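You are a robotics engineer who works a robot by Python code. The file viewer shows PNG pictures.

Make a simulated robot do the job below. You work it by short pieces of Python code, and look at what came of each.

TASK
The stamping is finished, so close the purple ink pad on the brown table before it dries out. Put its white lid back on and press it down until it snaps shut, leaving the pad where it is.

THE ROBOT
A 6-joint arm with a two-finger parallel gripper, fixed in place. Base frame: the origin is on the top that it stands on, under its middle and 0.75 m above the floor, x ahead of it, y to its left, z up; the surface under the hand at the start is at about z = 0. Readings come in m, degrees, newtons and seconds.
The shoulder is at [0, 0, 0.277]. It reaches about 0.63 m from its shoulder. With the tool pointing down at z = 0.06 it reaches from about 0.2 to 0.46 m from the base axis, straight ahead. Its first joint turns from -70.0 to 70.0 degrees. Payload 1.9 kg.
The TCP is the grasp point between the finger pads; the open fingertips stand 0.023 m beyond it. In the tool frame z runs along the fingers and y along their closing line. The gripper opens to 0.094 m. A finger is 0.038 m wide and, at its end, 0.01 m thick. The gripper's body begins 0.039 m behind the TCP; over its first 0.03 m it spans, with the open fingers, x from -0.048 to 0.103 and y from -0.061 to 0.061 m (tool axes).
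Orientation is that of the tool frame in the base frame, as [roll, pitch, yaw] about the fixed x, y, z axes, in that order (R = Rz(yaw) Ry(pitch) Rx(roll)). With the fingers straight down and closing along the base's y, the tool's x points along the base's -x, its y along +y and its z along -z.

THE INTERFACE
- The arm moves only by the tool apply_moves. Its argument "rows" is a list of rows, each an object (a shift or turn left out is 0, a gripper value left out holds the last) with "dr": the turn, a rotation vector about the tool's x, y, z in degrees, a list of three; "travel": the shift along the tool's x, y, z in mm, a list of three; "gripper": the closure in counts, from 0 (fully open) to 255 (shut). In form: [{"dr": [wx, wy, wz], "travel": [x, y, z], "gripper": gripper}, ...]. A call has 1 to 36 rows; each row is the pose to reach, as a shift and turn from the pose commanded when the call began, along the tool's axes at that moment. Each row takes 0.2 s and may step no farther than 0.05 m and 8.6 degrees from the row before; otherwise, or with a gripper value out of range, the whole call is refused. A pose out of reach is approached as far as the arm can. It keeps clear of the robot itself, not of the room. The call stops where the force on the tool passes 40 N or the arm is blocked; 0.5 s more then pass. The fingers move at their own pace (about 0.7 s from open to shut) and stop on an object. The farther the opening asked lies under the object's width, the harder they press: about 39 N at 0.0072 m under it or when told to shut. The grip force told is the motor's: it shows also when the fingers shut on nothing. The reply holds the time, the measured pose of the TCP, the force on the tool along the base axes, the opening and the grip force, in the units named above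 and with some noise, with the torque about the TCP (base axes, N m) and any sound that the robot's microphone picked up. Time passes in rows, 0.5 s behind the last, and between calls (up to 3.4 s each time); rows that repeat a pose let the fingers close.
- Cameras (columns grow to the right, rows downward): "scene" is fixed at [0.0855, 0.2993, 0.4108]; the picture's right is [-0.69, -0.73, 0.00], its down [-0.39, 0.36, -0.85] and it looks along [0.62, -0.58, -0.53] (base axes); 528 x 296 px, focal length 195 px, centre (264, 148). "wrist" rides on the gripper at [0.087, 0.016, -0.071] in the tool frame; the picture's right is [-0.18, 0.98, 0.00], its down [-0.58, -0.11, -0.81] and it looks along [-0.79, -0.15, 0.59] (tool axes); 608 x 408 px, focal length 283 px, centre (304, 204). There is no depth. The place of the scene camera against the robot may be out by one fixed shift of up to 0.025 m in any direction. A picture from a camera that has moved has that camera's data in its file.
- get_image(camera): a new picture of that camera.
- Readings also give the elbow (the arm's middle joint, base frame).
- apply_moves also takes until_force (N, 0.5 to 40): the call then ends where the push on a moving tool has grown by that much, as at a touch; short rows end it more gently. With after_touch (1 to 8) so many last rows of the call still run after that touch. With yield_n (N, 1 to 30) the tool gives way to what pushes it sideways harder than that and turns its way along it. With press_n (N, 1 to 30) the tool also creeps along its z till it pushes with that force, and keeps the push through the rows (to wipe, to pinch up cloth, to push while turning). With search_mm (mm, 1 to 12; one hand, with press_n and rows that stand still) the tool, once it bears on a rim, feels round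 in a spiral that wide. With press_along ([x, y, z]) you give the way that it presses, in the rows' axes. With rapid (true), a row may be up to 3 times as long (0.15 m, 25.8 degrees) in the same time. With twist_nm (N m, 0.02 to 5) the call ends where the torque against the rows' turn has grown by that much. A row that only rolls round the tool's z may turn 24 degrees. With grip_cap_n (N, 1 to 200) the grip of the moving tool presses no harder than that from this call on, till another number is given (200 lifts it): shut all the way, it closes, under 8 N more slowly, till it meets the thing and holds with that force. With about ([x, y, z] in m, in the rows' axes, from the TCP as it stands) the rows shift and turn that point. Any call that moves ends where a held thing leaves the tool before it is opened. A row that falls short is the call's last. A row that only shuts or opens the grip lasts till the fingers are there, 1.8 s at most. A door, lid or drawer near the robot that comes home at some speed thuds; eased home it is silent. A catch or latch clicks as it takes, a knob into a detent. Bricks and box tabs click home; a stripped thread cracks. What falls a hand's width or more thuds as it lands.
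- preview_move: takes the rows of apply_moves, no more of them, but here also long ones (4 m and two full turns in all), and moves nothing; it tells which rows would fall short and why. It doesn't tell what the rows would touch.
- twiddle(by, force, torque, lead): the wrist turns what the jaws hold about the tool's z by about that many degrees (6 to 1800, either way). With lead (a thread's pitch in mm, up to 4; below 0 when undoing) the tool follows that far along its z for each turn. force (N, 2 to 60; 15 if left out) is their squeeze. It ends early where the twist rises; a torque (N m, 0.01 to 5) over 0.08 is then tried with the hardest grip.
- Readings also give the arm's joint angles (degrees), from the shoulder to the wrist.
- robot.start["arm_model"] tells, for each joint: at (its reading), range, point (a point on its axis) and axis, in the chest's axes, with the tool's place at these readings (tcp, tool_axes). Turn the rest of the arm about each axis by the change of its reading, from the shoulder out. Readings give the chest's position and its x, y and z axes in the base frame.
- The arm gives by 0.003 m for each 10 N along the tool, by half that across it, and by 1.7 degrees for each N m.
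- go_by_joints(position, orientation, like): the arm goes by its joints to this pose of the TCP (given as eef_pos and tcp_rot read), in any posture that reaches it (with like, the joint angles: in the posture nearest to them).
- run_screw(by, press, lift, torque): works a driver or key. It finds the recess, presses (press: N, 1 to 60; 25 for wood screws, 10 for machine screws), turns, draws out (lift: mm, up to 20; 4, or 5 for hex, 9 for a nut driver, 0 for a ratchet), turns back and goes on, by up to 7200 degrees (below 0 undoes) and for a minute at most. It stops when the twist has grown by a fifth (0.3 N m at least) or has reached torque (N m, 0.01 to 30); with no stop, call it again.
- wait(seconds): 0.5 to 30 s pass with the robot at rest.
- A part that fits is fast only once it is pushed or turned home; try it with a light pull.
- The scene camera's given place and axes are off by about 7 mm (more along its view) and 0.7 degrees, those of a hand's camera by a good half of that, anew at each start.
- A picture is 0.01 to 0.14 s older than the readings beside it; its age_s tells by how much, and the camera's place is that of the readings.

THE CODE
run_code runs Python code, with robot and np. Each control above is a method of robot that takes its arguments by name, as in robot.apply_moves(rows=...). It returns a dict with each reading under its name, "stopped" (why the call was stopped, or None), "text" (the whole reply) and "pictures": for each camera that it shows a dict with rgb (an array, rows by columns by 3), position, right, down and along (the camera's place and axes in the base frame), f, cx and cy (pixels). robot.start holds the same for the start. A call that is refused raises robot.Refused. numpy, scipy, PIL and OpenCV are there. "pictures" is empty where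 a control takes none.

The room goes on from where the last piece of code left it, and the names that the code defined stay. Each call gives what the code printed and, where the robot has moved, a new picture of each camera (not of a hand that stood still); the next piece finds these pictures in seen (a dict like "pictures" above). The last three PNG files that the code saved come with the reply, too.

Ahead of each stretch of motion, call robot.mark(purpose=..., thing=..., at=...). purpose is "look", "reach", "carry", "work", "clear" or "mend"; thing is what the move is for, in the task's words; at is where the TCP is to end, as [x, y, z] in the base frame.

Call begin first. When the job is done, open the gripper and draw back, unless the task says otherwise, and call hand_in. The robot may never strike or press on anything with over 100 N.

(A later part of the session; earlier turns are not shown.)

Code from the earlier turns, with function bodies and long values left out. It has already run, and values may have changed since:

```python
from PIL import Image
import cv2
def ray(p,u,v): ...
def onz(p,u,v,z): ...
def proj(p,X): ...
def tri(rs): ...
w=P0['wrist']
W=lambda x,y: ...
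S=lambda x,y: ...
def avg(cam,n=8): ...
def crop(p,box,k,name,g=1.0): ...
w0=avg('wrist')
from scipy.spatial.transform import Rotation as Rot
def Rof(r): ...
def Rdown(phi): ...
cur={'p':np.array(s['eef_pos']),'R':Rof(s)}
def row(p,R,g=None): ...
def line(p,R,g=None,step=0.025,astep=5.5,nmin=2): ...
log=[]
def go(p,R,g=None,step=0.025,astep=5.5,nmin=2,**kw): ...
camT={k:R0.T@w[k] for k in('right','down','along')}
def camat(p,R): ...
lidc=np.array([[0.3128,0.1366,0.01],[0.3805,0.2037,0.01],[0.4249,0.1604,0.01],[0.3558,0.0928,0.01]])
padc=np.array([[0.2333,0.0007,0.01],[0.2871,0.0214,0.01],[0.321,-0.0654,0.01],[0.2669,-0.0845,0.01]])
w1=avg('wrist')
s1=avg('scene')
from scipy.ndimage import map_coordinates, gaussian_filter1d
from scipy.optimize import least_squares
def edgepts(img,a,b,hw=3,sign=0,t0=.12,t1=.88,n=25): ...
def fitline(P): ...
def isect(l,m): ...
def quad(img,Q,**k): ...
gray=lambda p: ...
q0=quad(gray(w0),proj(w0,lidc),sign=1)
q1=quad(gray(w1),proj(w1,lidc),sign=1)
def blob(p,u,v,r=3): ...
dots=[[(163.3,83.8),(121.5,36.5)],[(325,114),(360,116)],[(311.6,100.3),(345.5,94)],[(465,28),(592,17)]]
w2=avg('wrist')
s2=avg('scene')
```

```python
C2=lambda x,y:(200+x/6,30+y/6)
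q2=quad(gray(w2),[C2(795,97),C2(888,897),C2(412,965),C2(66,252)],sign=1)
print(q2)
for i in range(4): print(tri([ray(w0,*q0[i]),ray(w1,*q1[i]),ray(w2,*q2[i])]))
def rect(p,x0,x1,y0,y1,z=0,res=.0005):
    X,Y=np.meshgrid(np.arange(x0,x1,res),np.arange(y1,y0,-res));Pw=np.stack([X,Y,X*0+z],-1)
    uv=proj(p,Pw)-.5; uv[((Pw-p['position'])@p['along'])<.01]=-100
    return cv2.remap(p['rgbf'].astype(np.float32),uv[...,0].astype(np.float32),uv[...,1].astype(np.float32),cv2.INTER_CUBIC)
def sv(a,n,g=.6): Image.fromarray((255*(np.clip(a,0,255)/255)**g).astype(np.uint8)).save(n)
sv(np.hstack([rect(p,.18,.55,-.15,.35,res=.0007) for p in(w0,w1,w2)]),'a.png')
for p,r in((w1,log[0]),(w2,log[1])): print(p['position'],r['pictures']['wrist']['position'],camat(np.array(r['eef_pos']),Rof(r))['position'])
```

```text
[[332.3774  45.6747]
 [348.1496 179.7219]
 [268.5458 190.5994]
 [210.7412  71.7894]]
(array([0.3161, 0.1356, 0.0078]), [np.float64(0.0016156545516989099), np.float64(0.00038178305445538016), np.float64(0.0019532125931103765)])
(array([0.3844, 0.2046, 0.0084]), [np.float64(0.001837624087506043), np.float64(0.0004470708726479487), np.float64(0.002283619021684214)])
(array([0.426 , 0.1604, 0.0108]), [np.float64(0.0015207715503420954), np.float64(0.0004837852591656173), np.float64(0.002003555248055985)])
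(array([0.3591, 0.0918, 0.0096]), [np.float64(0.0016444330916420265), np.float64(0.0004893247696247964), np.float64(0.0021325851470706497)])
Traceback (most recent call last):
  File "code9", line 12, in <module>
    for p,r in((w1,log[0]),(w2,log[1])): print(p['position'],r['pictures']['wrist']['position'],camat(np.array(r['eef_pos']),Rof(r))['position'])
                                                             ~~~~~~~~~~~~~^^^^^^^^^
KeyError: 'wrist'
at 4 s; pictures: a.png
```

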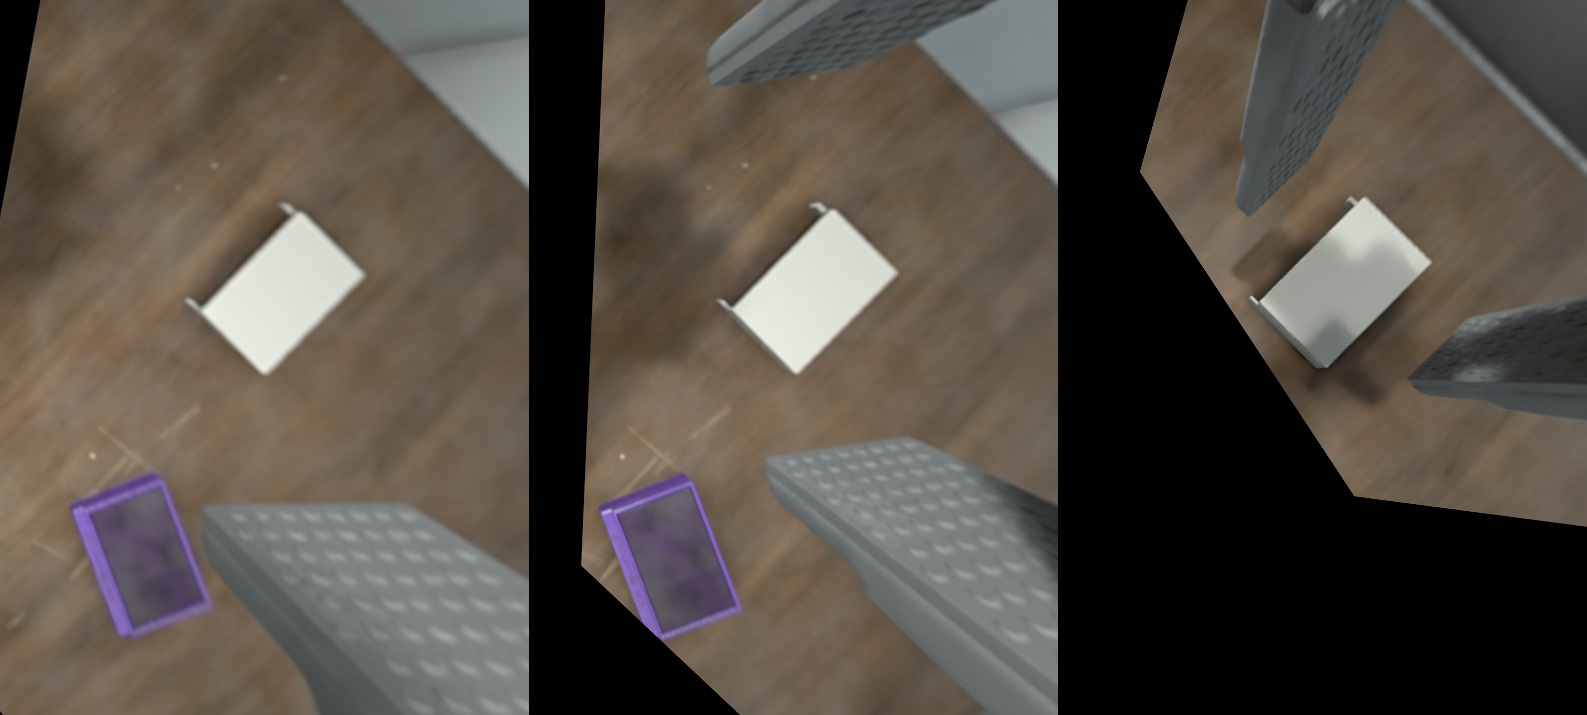

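```python
crop(w0,(130,120,230,220),10,'a.png',.6)
crop(w0,(395,80,495,180),10,'b.png',.6)
cT=dict(camT,f=w['f'],cx=w['cx'],cy=w['cy'])
for y in(-.047,.047,-.057,.057):
    for x in(.019,-.019): print(x,y,proj(cT,[x,y,.023]))
for p,r in((w1,log[0]),(w2,log[1])): print(p['position'],camat(np.array(r['eef_pos']),Rof(r))['position'])
crop(w0,(40,230,580,380),3,'c.png',.6)
```

```text
0.019 -0.047 [187.8851 132.1628]
-0.019 -0.047 [224.6156 188.5439]
0.019 0.047 [421.5026  94.9569]
-0.019 0.047 [409.8461 165.3932]
0.019 -0.057 [166.1853 135.6187]
-0.019 -0.057 [206.9089 190.757 ]
0.019 0.057 [450.018   90.4155]
-0.019 0.057 [431.8002 162.6493]
[0.1462 0.1834 0.2475] [0.146  0.184  0.2476]
[0.2719 0.0902 0.1486] [0.2717 0.0906 0.1482]
at 4 s; pictures: a.png, b.png, c.png
```

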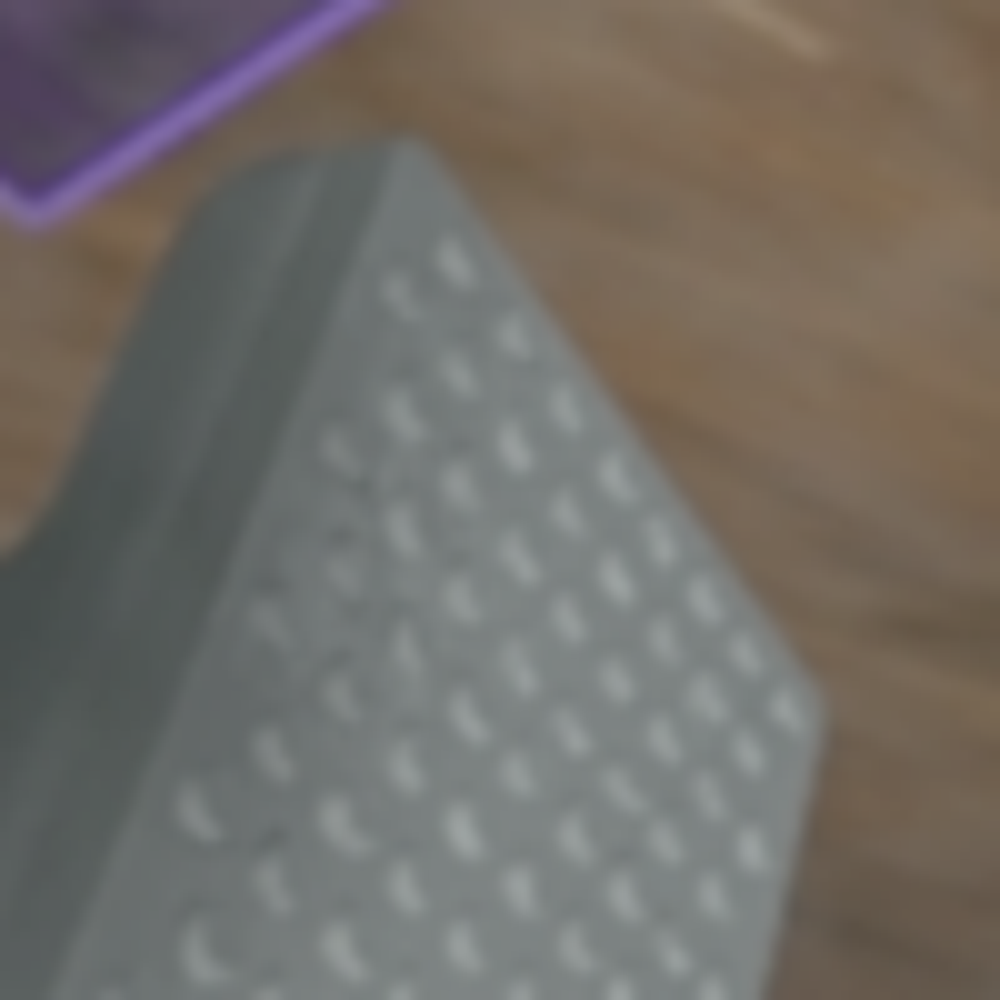

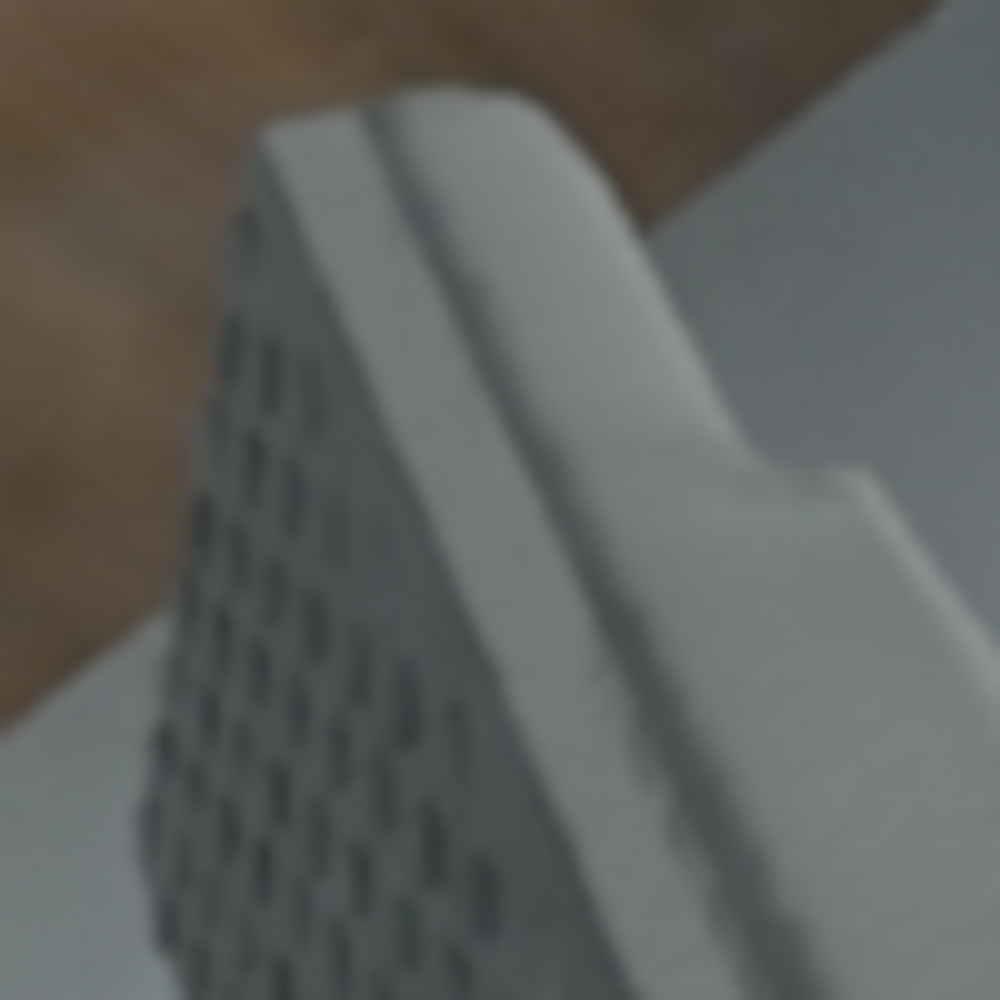

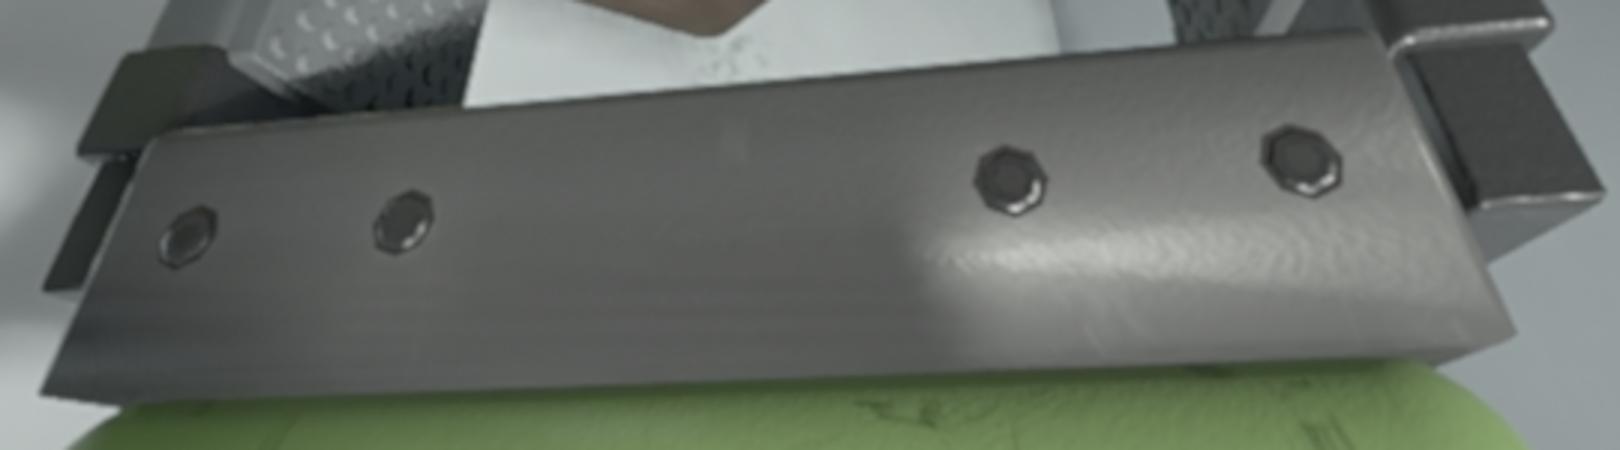

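```python
# straightness check
for a,b in [((90,364),(510,350)),((110,272),(490,240))]:
    E=edgepts(w0['rgbf'][...,1],a,b,hw=4,t0=0,t1=1,n=40); pf=np.polyfit(E[:,0]-304,E[:,1],2); print(pf*[200**2,1,1],np.std(np.polyval(pf,E[:,0]-304)-E[:,1]))
camT['position']=np.array([0.087,0.0156,-0.0714])
Rc=np.stack([camT['right'],camT['down'],camT['along']],1)
def toolpose(p):
    M=np.stack([p['right'],p['down'],p['along']],1)@np.linalg.inv(Rc);U,_,V=np.linalg.svd(M);M=U@V
    return p['position']-M@camT['position'],M
def corr(p,m):
    t,R=toolpose(p) if p is not None else (np.zeros(3),np.eye(3))
    M=R@Rot.from_rotvec(m[3:6]).as_matrix()@Rc
    c=dict(p) if p is not None else {}
    c.update(position=t+R@(camT['position']+m[:3]),right=M[:,0],down=M[:,1],along=M[:,2],f=w['f']*(1+m[6]),cx=304.,cy=204.);return c
def rc(cx,cy,a,L,Wd,h):
    u=np.array([np.cos(a),np.sin(a),0]);v=np.array([-u[1],u[0],0]);c=np.array([cx,cy,h])
    return np.array([c+su*u*L/2+sv_*v*Wd/2 for su,sv_ in[(-1,1),(1,1),(1,-1),(-1,-1)]])
fing=np.array([(171.5,133.3),(213,190.3),(421,92.6),(408.6,163.5)])
scr=np.array([(40+187/3,230+237/3),(40+403/3,230+221/3),(40+1010/3,230+180/3),(40+1301/3,230+161/3)])
bar=np.array([(40+40/3,230+394/3),(40+1517/3,230+333/3)])
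D=[(blob(w0,*a),blob(w1,*b)) for a,b in dots]
def res(x,sf=.003):
    m=x[:7];r=[m[:3]/.003,m[3:6]/np.radians(.35),[m[6]/sf]]
    cs=[corr(p,m) for p in(w0,w1,w2)];ct=corr(None,m)
    Lc=rc(*x[7:13])
    for c,q in zip(cs,(q0,q1,q2)): r.append((proj(c,Lc)-q).ravel()/.4)
    a,g,z=x[13:16]; r.append((proj(ct,[[a,-g,z],[-a,-g,z],[a,g,z],[-a,g,z]])-fing).ravel()/.6); r.append([(a-.019)/.001,(g-.047)/.001,(z-.023)/.001])
    sx,sz,y1,y2=x[16:20]; r.append((proj(ct,[[sx,-y1,sz],[sx,-y2,sz],[sx,y2,sz],[sx,y1,sz]])-scr).ravel()/.6); r.append([(sx-.025)/.01])
    for i,(a,b) in enumerate(D):
        X=[x[21+2*i],x[22+2*i],x[20]]; r+= [(proj(cs[0],X)-a)/.4,(proj(cs[1],X)-b)/.4]
    r.append([x[20]/.001])
    return np.concatenate(r)
x0=np.r_[np.zeros(7),.37,.148,np.radians(45),.096,.061,.01,.019,.047,.023,.025,-.048,.04,.02,0,.245,.03,.33,.234,.305,.219,.246,.404]
for sf in(.0001,.02):
    f=least_squares(res,x0,x_scale=.001,args=(sf,));x=f.x;sd=np.sqrt(np.diag(np.linalg.inv(f.jac.T@f.jac)))
    print(2*f.cost,len(f.fun)-len(x),'\n',x,'\n',sd,np.degrees(x[[3,4,5,9]]),'\n',f.fun.round(1))
```

```text
[ -0.1963  -0.0378 355.9366] 0.3152474915029684
[  0.2323  -0.0828 256.0567] 1.0762490573615977
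22.549717463935558 39 
 [-0.0022  0.0021  0.0025 -0.0054 -0.0067 -0.0001  0.      0.3728  0.1524
  0.7853  0.0968  0.0612  0.0094  0.0189  0.049   0.023   0.0278 -0.05
  0.0398  0.0218  0.0003  0.2472  0.0367  0.3334  0.2382  0.308   0.223
  0.2499  0.4077] 
 [0.0009 0.0004 0.001  0.0014 0.0012 0.0019 0.0001 0.0005 0.0004 0.0028
 0.0005 0.0004 0.001  0.0002 0.0005 0.0008 0.0006 0.0009 0.0007 0.0004
 0.0008 0.0009 0.0007 0.0009 0.0005 0.0009 0.0004 0.0008 0.0008] [-0.3121 -0.3848 -0.0058 44.9965] 
 [-0.7  0.7  0.8 -0.9 -1.1 -0.   0.  -0.3  0.6 -0.7  0.9  0.4 -0.4  0.5
 -0.3  0.1  0.6 -0.   0.6  1.1 -0.4  0.6  0.1  0.5  0.2  0.4 -0.3 -0.2
 -0.6 -0.8 -0.5  0.6 -0.2 -0.9 -0.9 -0.6 -0.2  0.4  1.4 -0.1  2.   0.
  0.1 -0.  -0.   0.6 -0.1  0.1  0.  -0.5  0.3 -1.1 -0.6  0.6  0.4 -0.4
 -0.   0.3  0.1 -0.3 -0.4  0.2  0.3  0.2 -0.6 -0.2  0.3  0.3]
22.54959596059637 39 
 [-0.0022  0.0021  0.0025 -0.0054 -0.0067 -0.0001  0.0001  0.3728  0.1524
  0.7853  0.0968  0.0612  0.0094  0.0189  0.0489  0.023   0.0278 -0.05
  0.0398  0.0218  0.0003  0.2472  0.0367  0.3334  0.2382  0.308   0.223
  0.2499  0.4077] 
 [0.0009 0.0004 0.001  0.0015 0.0019 0.0021 0.0078 0.0005 0.0004 0.0029
 0.0008 0.0006 0.001  0.0003 0.0006 0.0008 0.0007 0.001  0.0007 0.0004
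 0.0008 0.0011 0.0009 0.0009 0.0008 0.001  0.0007 0.0011 0.0017] [-0.3117 -0.3839 -0.0052 44.9962] 
 [-0.7  0.7  0.8 -0.9 -1.1 -0.   0.  -0.3  0.6 -0.7  0.9  0.4 -0.4  0.5
 -0.3  0.1  0.6 -0.   0.6  1.1 -0.4  0.6  0.1  0.5  0.2  0.4 -0.3 -0.2
 -0.6 -0.8 -0.5  0.6 -0.2 -0.9 -0.9 -0.6 -0.2  0.4  1.4 -0.1  1.9  0.
  0.1 -0.  -0.   0.6 -0.1  0.1  0.  -0.5  0.3 -1.1 -0.6  0.6  0.4 -0.4
 -0.   0.3  0.1 -0.3 -0.4  0.2  0.3  0.2 -0.6 -0.2  0.3  0.3]
at 4 s; pictures: none, as the robot has not moved
```

```python
f=least_squares(res,x0,x_scale=.001,args=(.0001,));xb=f.x;m=xb[:7]
c0,c1,c2=[corr(p,m) for p in(w0,w1,w2)]
def height(c,top,bot):
    B=onz(c,*bot,0);X,e=tri([ray(c,*top),(B,np.array([0,0,1.]))]);return B,X[2],e[0]
def loc(X,c,a): 
    d=np.array(X)[...,:2]-c; return 1000*np.stack([d@[np.cos(a),np.sin(a)],d@[-np.sin(a),np.cos(a)]],-1)
print('lid h',height(c2,q2[3],C2(92,183)))
B,h,e=height(c2,C2(872,42),C2(866,22));print('ear',B,h,e,loc(B,xb[7:9],xb[9]))
for q in[(872,42),(876,68),(786,62),(790,86),(938,842),(940,856),(885,864)]: print(q,loc(onz(c2,*C2(*q),.004),xb[7:9],xb[9]))
print(loc(onz(c2,*C2(932,824),0),xb[7:9],xb[9]))
C1=lambda x,y:(x/8,10+y/8)
print('pad h',height(c1,C1(1062,655),C1(1083,603)));print('ledge h',height(c1,C1(496,63),C1(522,40)))
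for z in(.007,.009):
    Q=np.array([onz(c1,*C1(*q),z) for q in[(568,155),(1062,655),(540,918),(5,517)]]);print(Q,Q.mean(0),[np.linalg.norm(Q[i]-Q[i-1]) for i in range(4)])
sv(np.hstack([rect(p,.21,.34,-.10,.04,z=.008,res=.0002) for p in(c0,c1)]),'a.png')
crop(w2,(310,25,360,60),24,'b.png',.7)
crop(w1,(45,8,95,48),24,'c.png',.7)
```

```text
lid h (array([0.3591, 0.0969, 0.    ]), np.float64(0.011165222456999158), np.float64(0.0001387481058455509))
ear [0.3125 0.1443 0.    ] 0.0035790781431661103 7.726068010829075e-05 [-48.3644  36.9158]
(872, 42) [-48.5737  37.0467]
(876, 68) [-46.5593  37.1958]
(786, 62) [-48.4603  30.233 ]
(790, 86) [-46.5798  30.3212]
(938, 842) [45.5337 37.257 ]
(940, 856) [48.1487 37.3654]
(885, 864) [48.2217 30.5748]
[46.5321 36.9186]
pad h (array([0.2892, 0.0252, 0.    ]), np.float64(0.009544298591304925), np.float64(0.0004183405344765358))
ledge h (array([0.2301, 0.0022, 0.    ]), np.float64(0.00510094018931239), np.float64(2.0666965217232267e-05))
[[ 0.2375  0.0048  0.007 ]
 [ 0.2913  0.024   0.007 ]
 [ 0.3243 -0.0619  0.007 ]
 [ 0.2698 -0.0814  0.007 ]] [ 0.2807 -0.0286  0.007 ] [np.float64(0.09207228696733916), np.float64(0.0571705318218741), np.float64(0.09203699949283312), np.float64(0.05792267013853443)]
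[[ 0.2367  0.0063  0.009 ]
 [ 0.2901  0.0254  0.009 ]
 [ 0.3228 -0.0598  0.009 ]
 [ 0.2688 -0.0792  0.009 ]] [ 0.2796 -0.0268  0.009 ] [np.float64(0.0912984890433527), np.float64(0.05669005674849332), np.float64(0.09126349813337671), np.float64(0.05743587391155625)]
at 4 s; pictures: a.png, b.png, c.png
```

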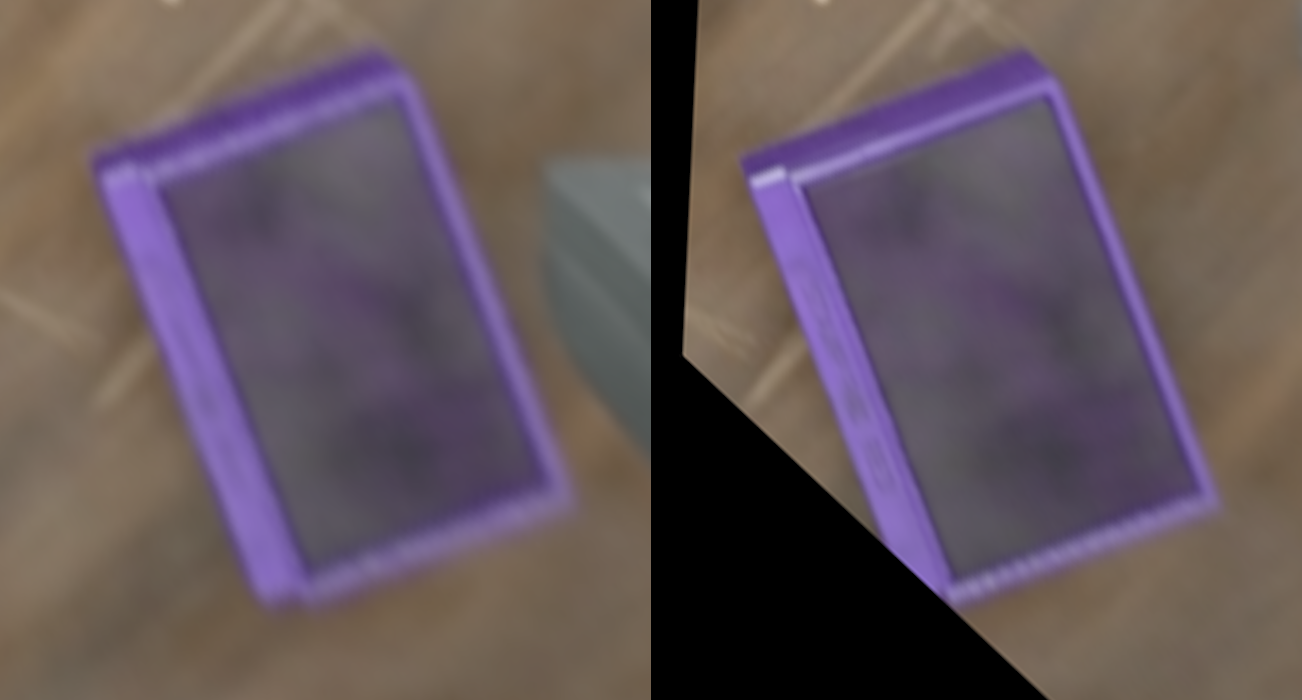

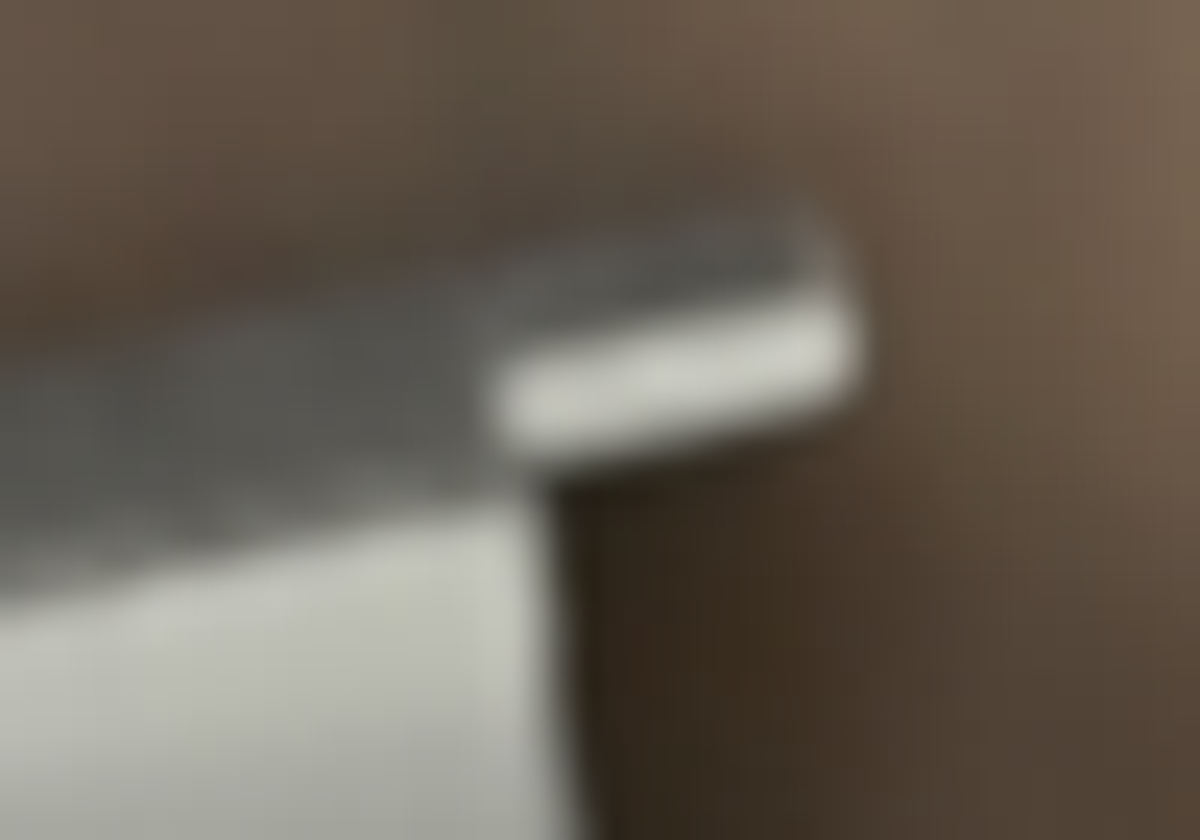

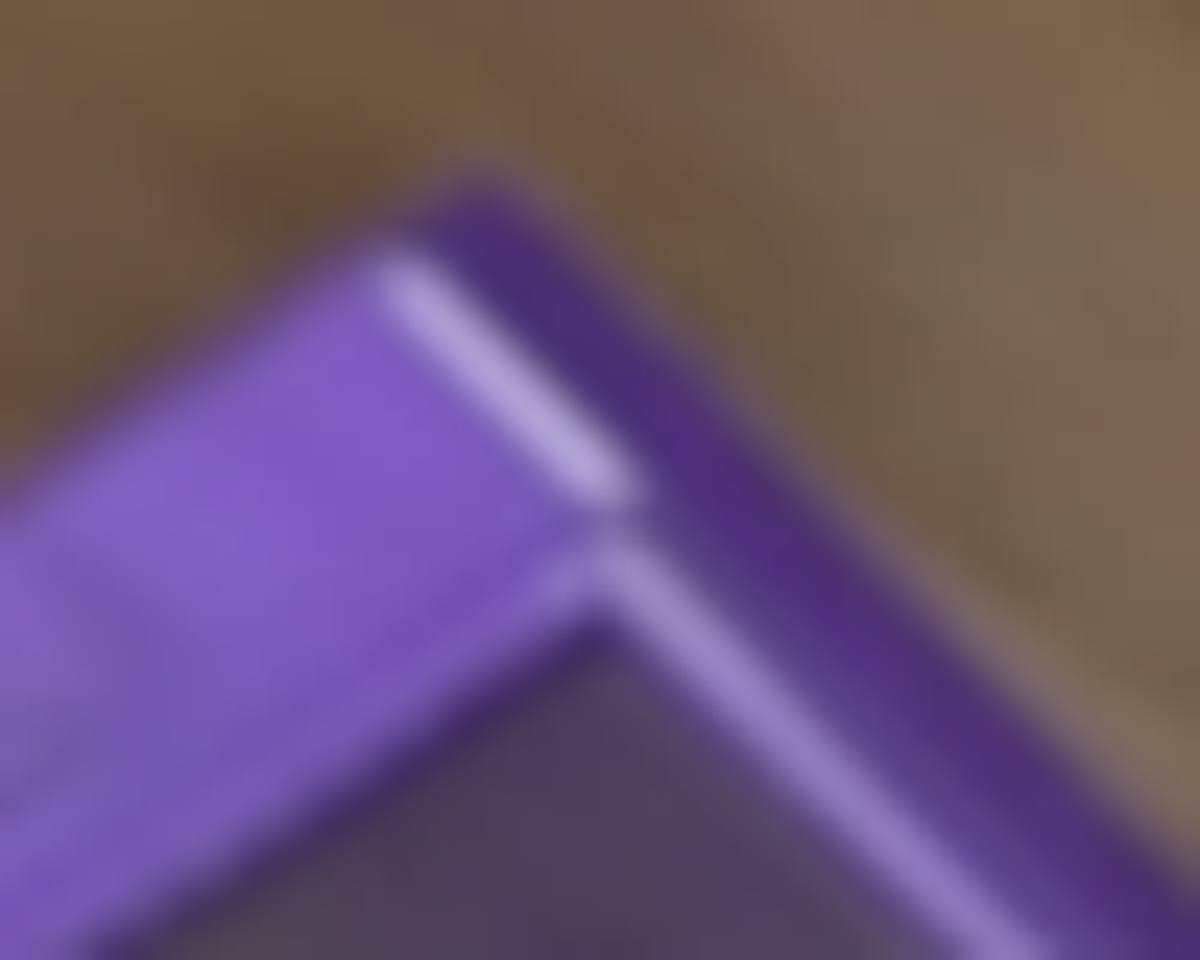

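```python
def prof(c,A,B,dirv,ss,n=40):
    P=np.array(A)[None,None]+np.linspace(0,1,n)[:,None,None]*(np.array(B)-np.array(A))+ss[None,:,None]*np.array(dirv)
    uv=proj(c,P)-.5
    return np.stack([map_coordinates(c['rgbf'][...,k],[uv[...,1],uv[...,0]],order=3,mode='nearest').mean(0) for k in range(3)],1)
Lc=rc(*xb[7:13])
ss=np.arange(-.016,.0041,.001)
pr=prof(c2,Lc[0]+.1*(Lc[3]-Lc[0]),Lc[0]+.9*(Lc[3]-Lc[0]),[0,0,1],ss)
print(np.c_[ss*1000,pr].round(1))
Q=np.array([onz(c1,*C1(*q),.009) for q in[(568,155),(1062,655),(540,918),(5,517)]])
ss=np.arange(-.014,.0061,.001)
print(np.c_[ss*1000,prof(c1,Q[0]+.1*(Q[1]-Q[0]),Q[0]+.9*(Q[1]-Q[0]),[0,0,1],ss),prof(c1,Q[0]-.09*(Q[1]-Q[0]),Q[0]-.03*(Q[1]-Q[0]),[0,0,1],ss)].round(1))
print(toolpose(w2),cur)
```

```text
[[-16.   36.9  27.7  19.3]
 [-15.   34.4  25.8  18. ]
 [-14.   31.9  23.9  16.7]
 [-13.   29.6  22.3  15.7]
 [-12.   27.7  21.4  15.6]
 [-11.   30.1  25.5  20.7]
 [-10.   37.   34.6  30.7]
 [ -9.   42.3  41.5  38.4]
 [ -8.   44.2  44.2  41.4]
 [ -7.   45.1  45.4  42.6]
 [ -6.   46.1  46.7  43.8]
 [ -5.   47.9  48.6  45.7]
 [ -4.   49.8  50.7  47.7]
 [ -3.   53.8  54.8  51.6]
 [ -2.   60.1  61.3  57.5]
 [ -1.   68.1  69.5  65. ]
 [  0.   90.6  92.5  86.8]
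 [  1.  113.7 116.1 109.4]
 [  2.  118.3 121.1 113.8]
 [  3.  115.8 118.7 111.2]
 [  4.  114.4 117.3 109.8]]
[[-14.   79.6  63.2  48.2  71.4  53.   35.9]
 [-13.   77.8  61.6  47.3  71.   52.9  35.6]
 [-12.   76.1  60.2  47.3  70.8  53.1  35.5]
 [-11.   74.8  59.1  50.1  69.7  52.3  35.7]
 [-10.   73.4  57.5  56.8  68.4  51.   38.7]
 [ -9.   69.6  53.   65.8  66.8  49.5  47.4]
 [ -8.   61.4  43.6  73.   63.1  45.3  60.3]
 [ -7.   52.3  32.8  77.9  54.7  35.8  70.5]
 [ -6.   47.9  26.9  83.1  47.   26.7  77.4]
 [ -5.   47.9  25.9  88.   45.   23.9  82.9]
 [ -4.   49.1  26.6  91.2  43.3  23.1  83.3]
 [ -3.   51.5  29.   94.9  46.8  29.2  86.8]
 [ -2.   54.5  32.2  99.6  80.8  66.4 121.5]
 [ -1.   59.2  36.9 107.4 131.1 118.  175.4]
 [ -0.   74.3  51.7 126.9 146.9 131.5 198.9]
 [  1.   92.3  69.4 148.4 118.   96.8 180. ]
 [  2.   92.2  70.1 147.4  92.   64.2 162.7]
 [  3.   73.4  54.3 120.7  90.9  58.4 166.3]
 [  4.   56.3  41.8  90.3  92.9  58.5 169.6]
 [  5.   53.6  43.2  74.   93.1  58.5 169.7]
 [  6.   53.9  45.9  65.3  92.9  58.2 169.2]]
(array([0.3453, 0.1392, 0.077 ]), array([[-0.7191, -0.6949, -0.0003],
       [-0.6949,  0.7191, -0.0034],
       [ 0.0026, -0.0022, -1.    ]])) {'p': array([0.345, 0.14 , 0.075]), 'R': array([[-0.7193, -0.6947,  0.    ],
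       [-0.6947,  0.7193,  0.    ],
       [ 0.    ,  0.    , -1.    ]])}
at 4 s; pictures: none, as the robot has not moved
```

```python
def curve(pts,R,g=None,n=8,rot_end=1.0,rot_start=0.0,**kw):
    P=[cur['p']]+[np.array(q,float) for q in pts]; rv=Rot.from_matrix(cur['R'].T@R).as_rotvec(); rows=[]
    for i in range(1,n+1):
        t=i/n;t=0.4*t+0.6*t*t*(3-2*t);Q=P
        while len(Q)>1: Q=[a+(b-a)*t for a,b in zip(Q,Q[1:])]
        gg=g(t) if callable(g) else g
        rows.append(row(Q[0],cur['R']@Rot.from_rotvec(rv*np.clip((t-rot_start)/(rot_end-rot_start),0,1)).as_matrix(),gg))
    r=robot.apply_moves(rows=rows,**kw)
    if r['stopped']: cur['p']=np.array(r['eef_pos']);cur['R']=Rof(r)
    else: cur['p']=P[-1];cur['R']=R
    log.append(r);print(r['text']);return r
cur['p']=toolpose(w2)[0]
robot.mark(purpose='reach',thing='white lid',at=[0.3728,0.1524,0.029])
r=curve([(.3728,.1524,.06),(.3728,.1524,.029)],Rdown(225),g=35,n=6)
w3=avg('wrist');s3=avg('scene');c3=corr(w3,m)
print(toolpose(w3),proj(c3,Lc))
crop(w3,(130,0,470,240),4,'a.png',.6)
crop(s3,(185,185,260,240),14,'b.png',.6)
```

```text
time_s: 5.4
eef_pos: [0.3722, 0.1523, 0.0284]
tcp_rot: [179.9, -0.2, -135.0]
force: [0.7, 0.1, 0.3]
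wrist_torque: [-0.02, -0.01, -0.01]
grip_width: 0.0812
grip_force: 0.1
joint angles: [-22.3, 71.9, 0.0, 67.4, -12.4, 47.5, -35.2]
elbow: [0.2358, 0.0972, 0.3354]
joints allow a turn about the tool's z of: [200.0, -130.0]
chest position: [0.0001, -0.0003, 0.2772]
chest axes: [[1.0, 0.0, 0.0], [0.0, 1.0, 0.0], [0.0, 0.0, 1.0]]
(array([0.3716, 0.1525, 0.0276]), array([[-0.7072, -0.707 , -0.0035],
       [-0.707 ,  0.7072, -0.0039],
       [ 0.0052, -0.0003, -1.    ]])) [[367.8455  22.8956]
 [368.4983 213.613 ]
 [261.778  225.0536]
 [167.8842  63.4151]]
at 5 s; pictures: scene, wrist, a.png, b.png
```

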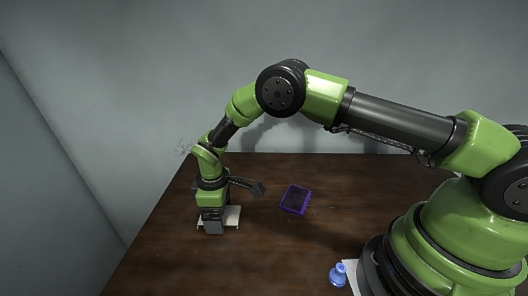

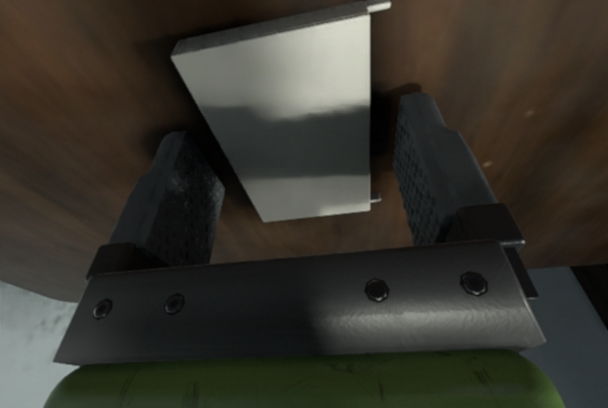

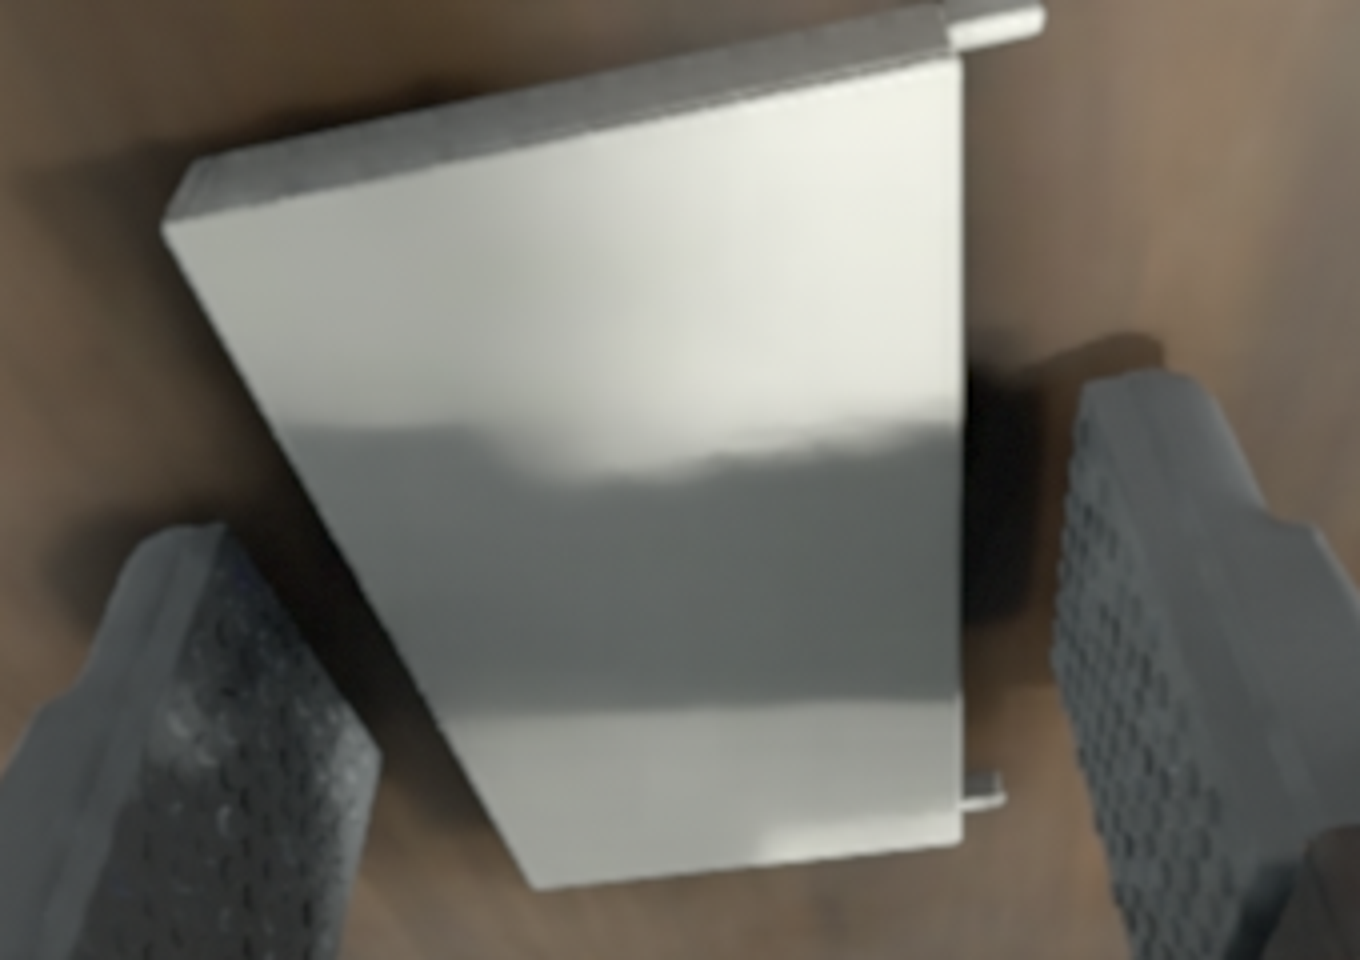

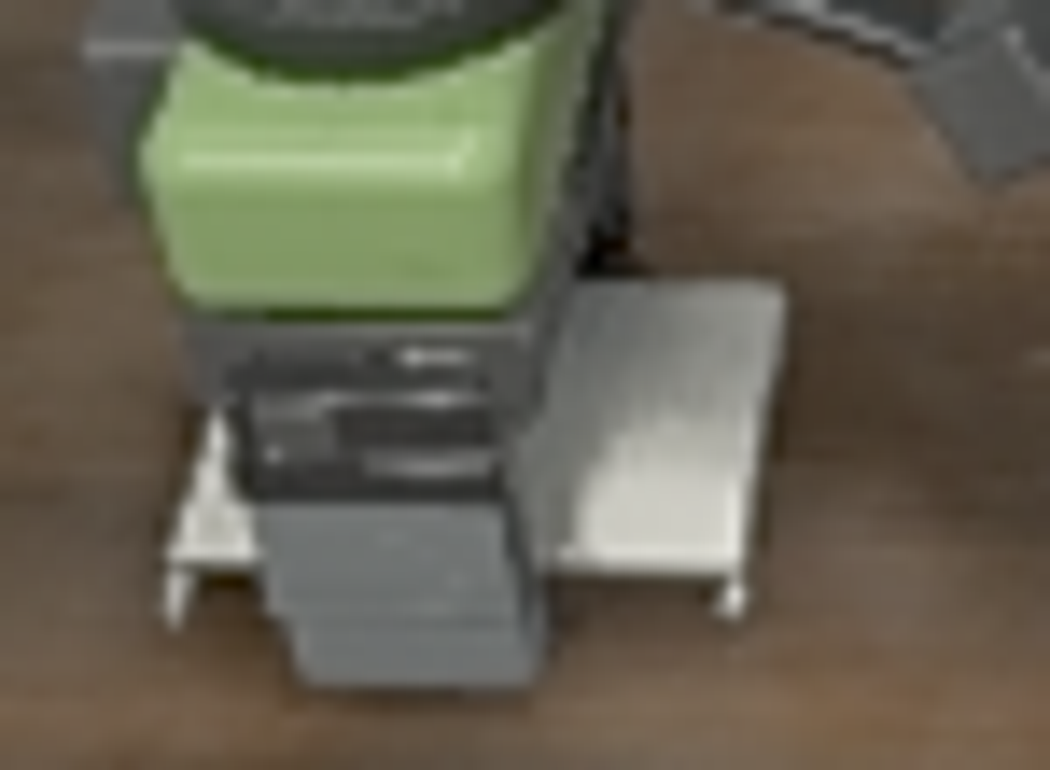

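```python
q3=quad(gray(w3),[(370.5,13.5),(370.3,210.5),(263.5,222.5),(170.3,56.5)],sign=1);print(q3)
def pert(c,e):
    c=dict(c);M=Rot.from_rotvec(e[3:]).as_matrix();t=toolpose(c)[0]
    for k in('right','down','along'): c[k]=M@c[k]
    c['position']=t+M@(c['position']-t)+e[:3];return c
def res2(x):
    m=x[:7];r=[m[:3]/.003,m[3:6]/np.radians(.35),[m[6]/.0001]]
    E=x[29:].reshape(-1,6); r.append((E/np.r_[[.0005]*3,[.0017]*3]).ravel())
    cs=[corr(pert(p,e),m) for p,e in zip((w0,w1,w2,w3),E)];ct=corr(None,m)
    Lc=rc(*x[7:13]);r.append([(x[12]-x[20]-.0102)/.0005])
    for c,q,sg in zip(cs,(q0,q1,q2,q3),(.5,.5,.3,.3)): r.append((proj(c,Lc)-q).ravel()/sg)
    a,g,z=x[13:16]; r.append((proj(ct,[[a,-g,z],[-a,-g,z],[a,g,z],[-a,g,z]])-fing).ravel()/.6); r.append([(a-.019)/.0005,(g-.048)/.001,(z-.023)/.0005])
    sx,sz,y1,y2=x[16:20]; r.append((proj(ct,[[sx,-y1,sz],[sx,-y2,sz],[sx,y2,sz],[sx,y1,sz]])-scr).ravel()/.6); r.append([(sx-.025)/.01])
    for i,(a,b) in enumerate(D):
        X=[x[21+2*i],x[22+2*i],x[20]]; r+= [(proj(cs[0],X)-a)/.4,(proj(cs[1],X)-b)/.4]
    r.append([x[20]/.001])
    return np.concatenate(r)
f=least_squares(res2,np.r_[xb,np.zeros(24)],x_scale=.001);x2=f.x;print(2*f.cost,len(f.fun)-len(x2),x2[:29],x2[29:].reshape(-1,6))
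m=x2[:7];LL,LW=x2[10:12];ct=corr(None,m)
def inhand(q):
    B=np.array([[LL/2,LW/2,0],[-LL/2,LW/2,0],[-LL/2,-LW/2,0],[LL/2,-LW/2,0]])
    f=least_squares(lambda x:(proj(ct,Rot.from_rotvec(x[3:]).apply(B)+x[:3])-q).ravel(),[0,0,.018,0,0,0],x_scale=.001)
    print('lid in tool mm',f.x[:3]*1000,'deg',np.degrees(f.x[3:]),'res',f.fun.round(2));return f.x
inhand(q3)
```

```text
[[370.4889  13.9632]
 [370.0836 210.8785]
 [263.1959 222.4752]
 [169.6653  56.4959]]
26.62709645963459 48 [-0.0024  0.0022  0.0017 -0.0054 -0.002   0.0007 -0.      0.3715  0.152
  0.7859  0.0965  0.061   0.0095  0.0189  0.0491  0.0228  0.0275 -0.0506
  0.0399  0.0219 -0.0005  0.2467  0.0358  0.3329  0.238   0.3076  0.2227
  0.2495  0.4081] [[ 0.     -0.0001  0.0003 -0.0004 -0.0005 -0.    ]
 [ 0.0002 -0.     -0.0003 -0.0002 -0.0002  0.0001]
 [-0.0009 -0.0001 -0.0003  0.0004  0.0007  0.0004]
 [ 0.0007  0.0002  0.0005 -0.0002  0.0007 -0.0005]]
lid in tool mm [ 0.9226  0.1698 18.5731] deg [ 0.1434 -0.4174 -0.0546] res [-0.05  0.2   0.22 -0.21 -0.04  0.17 -0.05 -0.19]
at 5 s; pictures: none, as the robot has not moved
```

```python
r=robot.apply_moves(rows=[{'gripper':255}],grip_cap_n=20);log.append(r);print(r['text'])
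w4=avg('wrist')
crop(w4,(130,0,470,240),4,'a.png',.6)
def quad2(img,Q):
    Q=np.array(Q,float)
    for it in range(2):
        ls=[]
        for i in range(4):
            a,b=Q[i],Q[(i+1)%4]
            if i==0: E=np.vstack([edgepts(img,a,b,sign=1,t0=.04,t1=.38),edgepts(img,a,b,sign=1,t0=.93,t1=.98,n=6)])
            elif i==2: E=np.vstack([edgepts(img,a,b,sign=1,t0=.65,t1=.95),edgepts(img,a,b,sign=1,t0=.03,t1=.15,n=10)])
            else: E=edgepts(img,a,b,sign=1)
            ls.append(fitline(E))
        Q=np.array([isect(ls[i-1],ls[i]) for i in range(4)])
    return Q
q4=quad2(gray(w4),q3);print(q4);inhand(q4)
```

```text
time_s: 6.7
eef_pos: [0.3725, 0.1519, 0.0286]
tcp_rot: [179.9, 0.2, -134.9]
force: [0.3, -0.7, -0.5]
mean force: [0.09, 0.0, 0.13]
wrist_torque: [0.02, 0.04, 0.02]
grip_width: 0.0583
grip_force: 18.8
joint angles: [-22.2, 71.8, 0.0, 67.8, -12.0, 47.0, -35.3]
elbow: [0.2345, 0.0983, 0.3347]
joints allow a turn about the tool's z of: [200.0, -130.0]
chest position: [0.0001, -0.0003, 0.2772]
chest axes: [[1.0, 0.0, 0.0], [0.0, 1.0, 0.0], [0.0, 0.0, 1.0]]
[[368.4372  14.868 ]
 [370.5223 210.5926]
 [263.4768 222.4636]
 [168.8617  58.3316]]
lid in tool mm [ 0.667  -0.0549 18.6411] deg [-0.0243 -0.2349 -0.47  ] res [-0.01  0.13 -0.03 -0.12  0.18  0.14 -0.07 -0.15]
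at 7 s; pictures: scene, wrist, a.png
```

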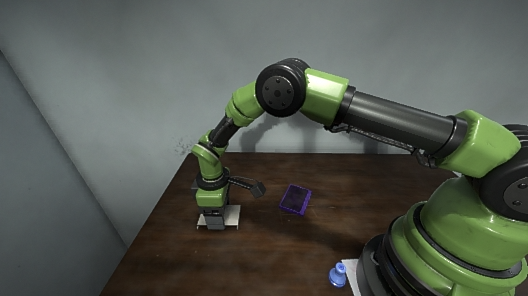

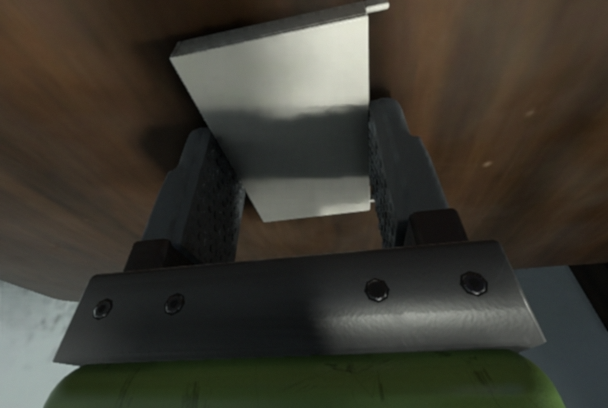

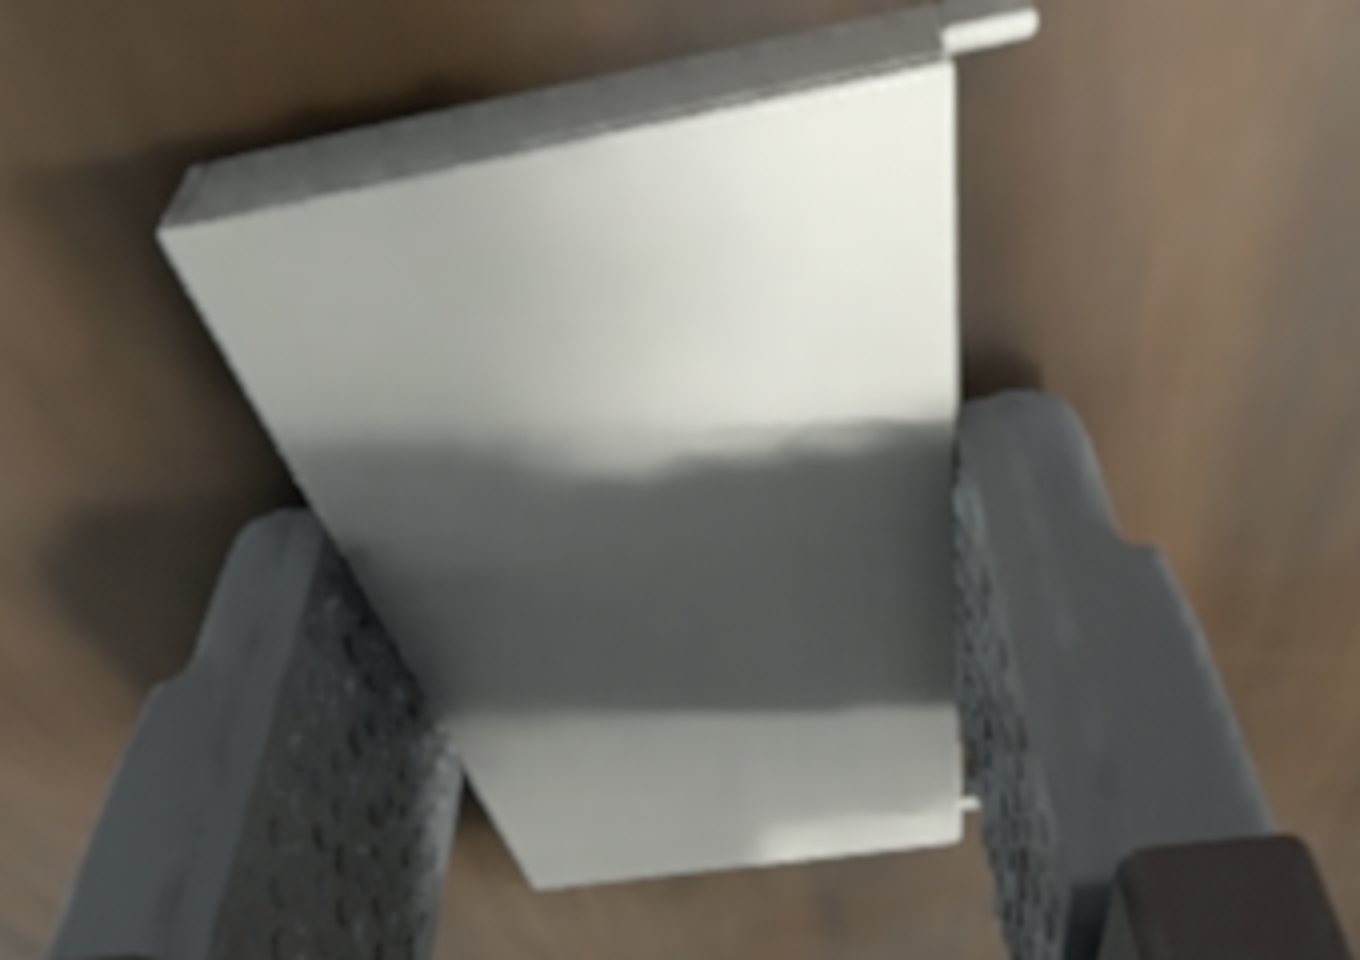

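```python
E=x2[29:].reshape(-1,6)
c0,c1=[corr(pert(p,e),m) for p,e in zip((w0,w1),E)]
Q=np.array([onz(c1,*C1(*q),.009) for q in[(568,155),(1062,655),(540,918),(5,517)]]);print(Q,Q.mean(0),[np.degrees(np.arctan2(*(Q[i]-Q[i-1])[1::-1])) for i in range(4)])
pc=Q.mean(0);Rp=Rdown(291)
tiles=[]
for dx,dy,z,phi in[(0,-.06,.06,280),(.015,-.05,.06,285),(.02,-.03,.055,291),(.01,-.01,.048,291),(0,0,.045,291),(.0,.0,.04,291)]:
    p=np.r_[(pc+Rp@[dx,dy,0])[:2],z];c=corr(camat(p,Rdown(phi)),m)
    im=w4['rgb'].copy();cv2.polylines(im,[proj(c,Q).astype(np.int32)],True,(255,0,255),1);tiles.append(im[:280]);print(p)
Image.fromarray(np.vstack([np.hstack(tiles[i:i+2]) for i in(0,2,4)])).save('a.png')
```

```text
[[ 0.2361  0.0059  0.009 ]
 [ 0.2894  0.0251  0.009 ]
 [ 0.322  -0.06    0.009 ]
 [ 0.2681 -0.0796  0.009 ]] [ 0.2789 -0.0271  0.009 ] [np.float64(110.50654249019728), np.float64(19.822808547727274), np.float64(-69.03510108096299), np.float64(-160.02760759050642)]
[ 0.3349 -0.0056  0.06  ]
[ 0.3309 -0.0232  0.06  ]
[ 0.3141 -0.0351  0.055 ]
[ 0.2918 -0.0329  0.048 ]
[ 0.2789 -0.0271  0.045 ]
[ 0.2789 -0.0271  0.04  ]
at 7 s; pictures: a.png
```

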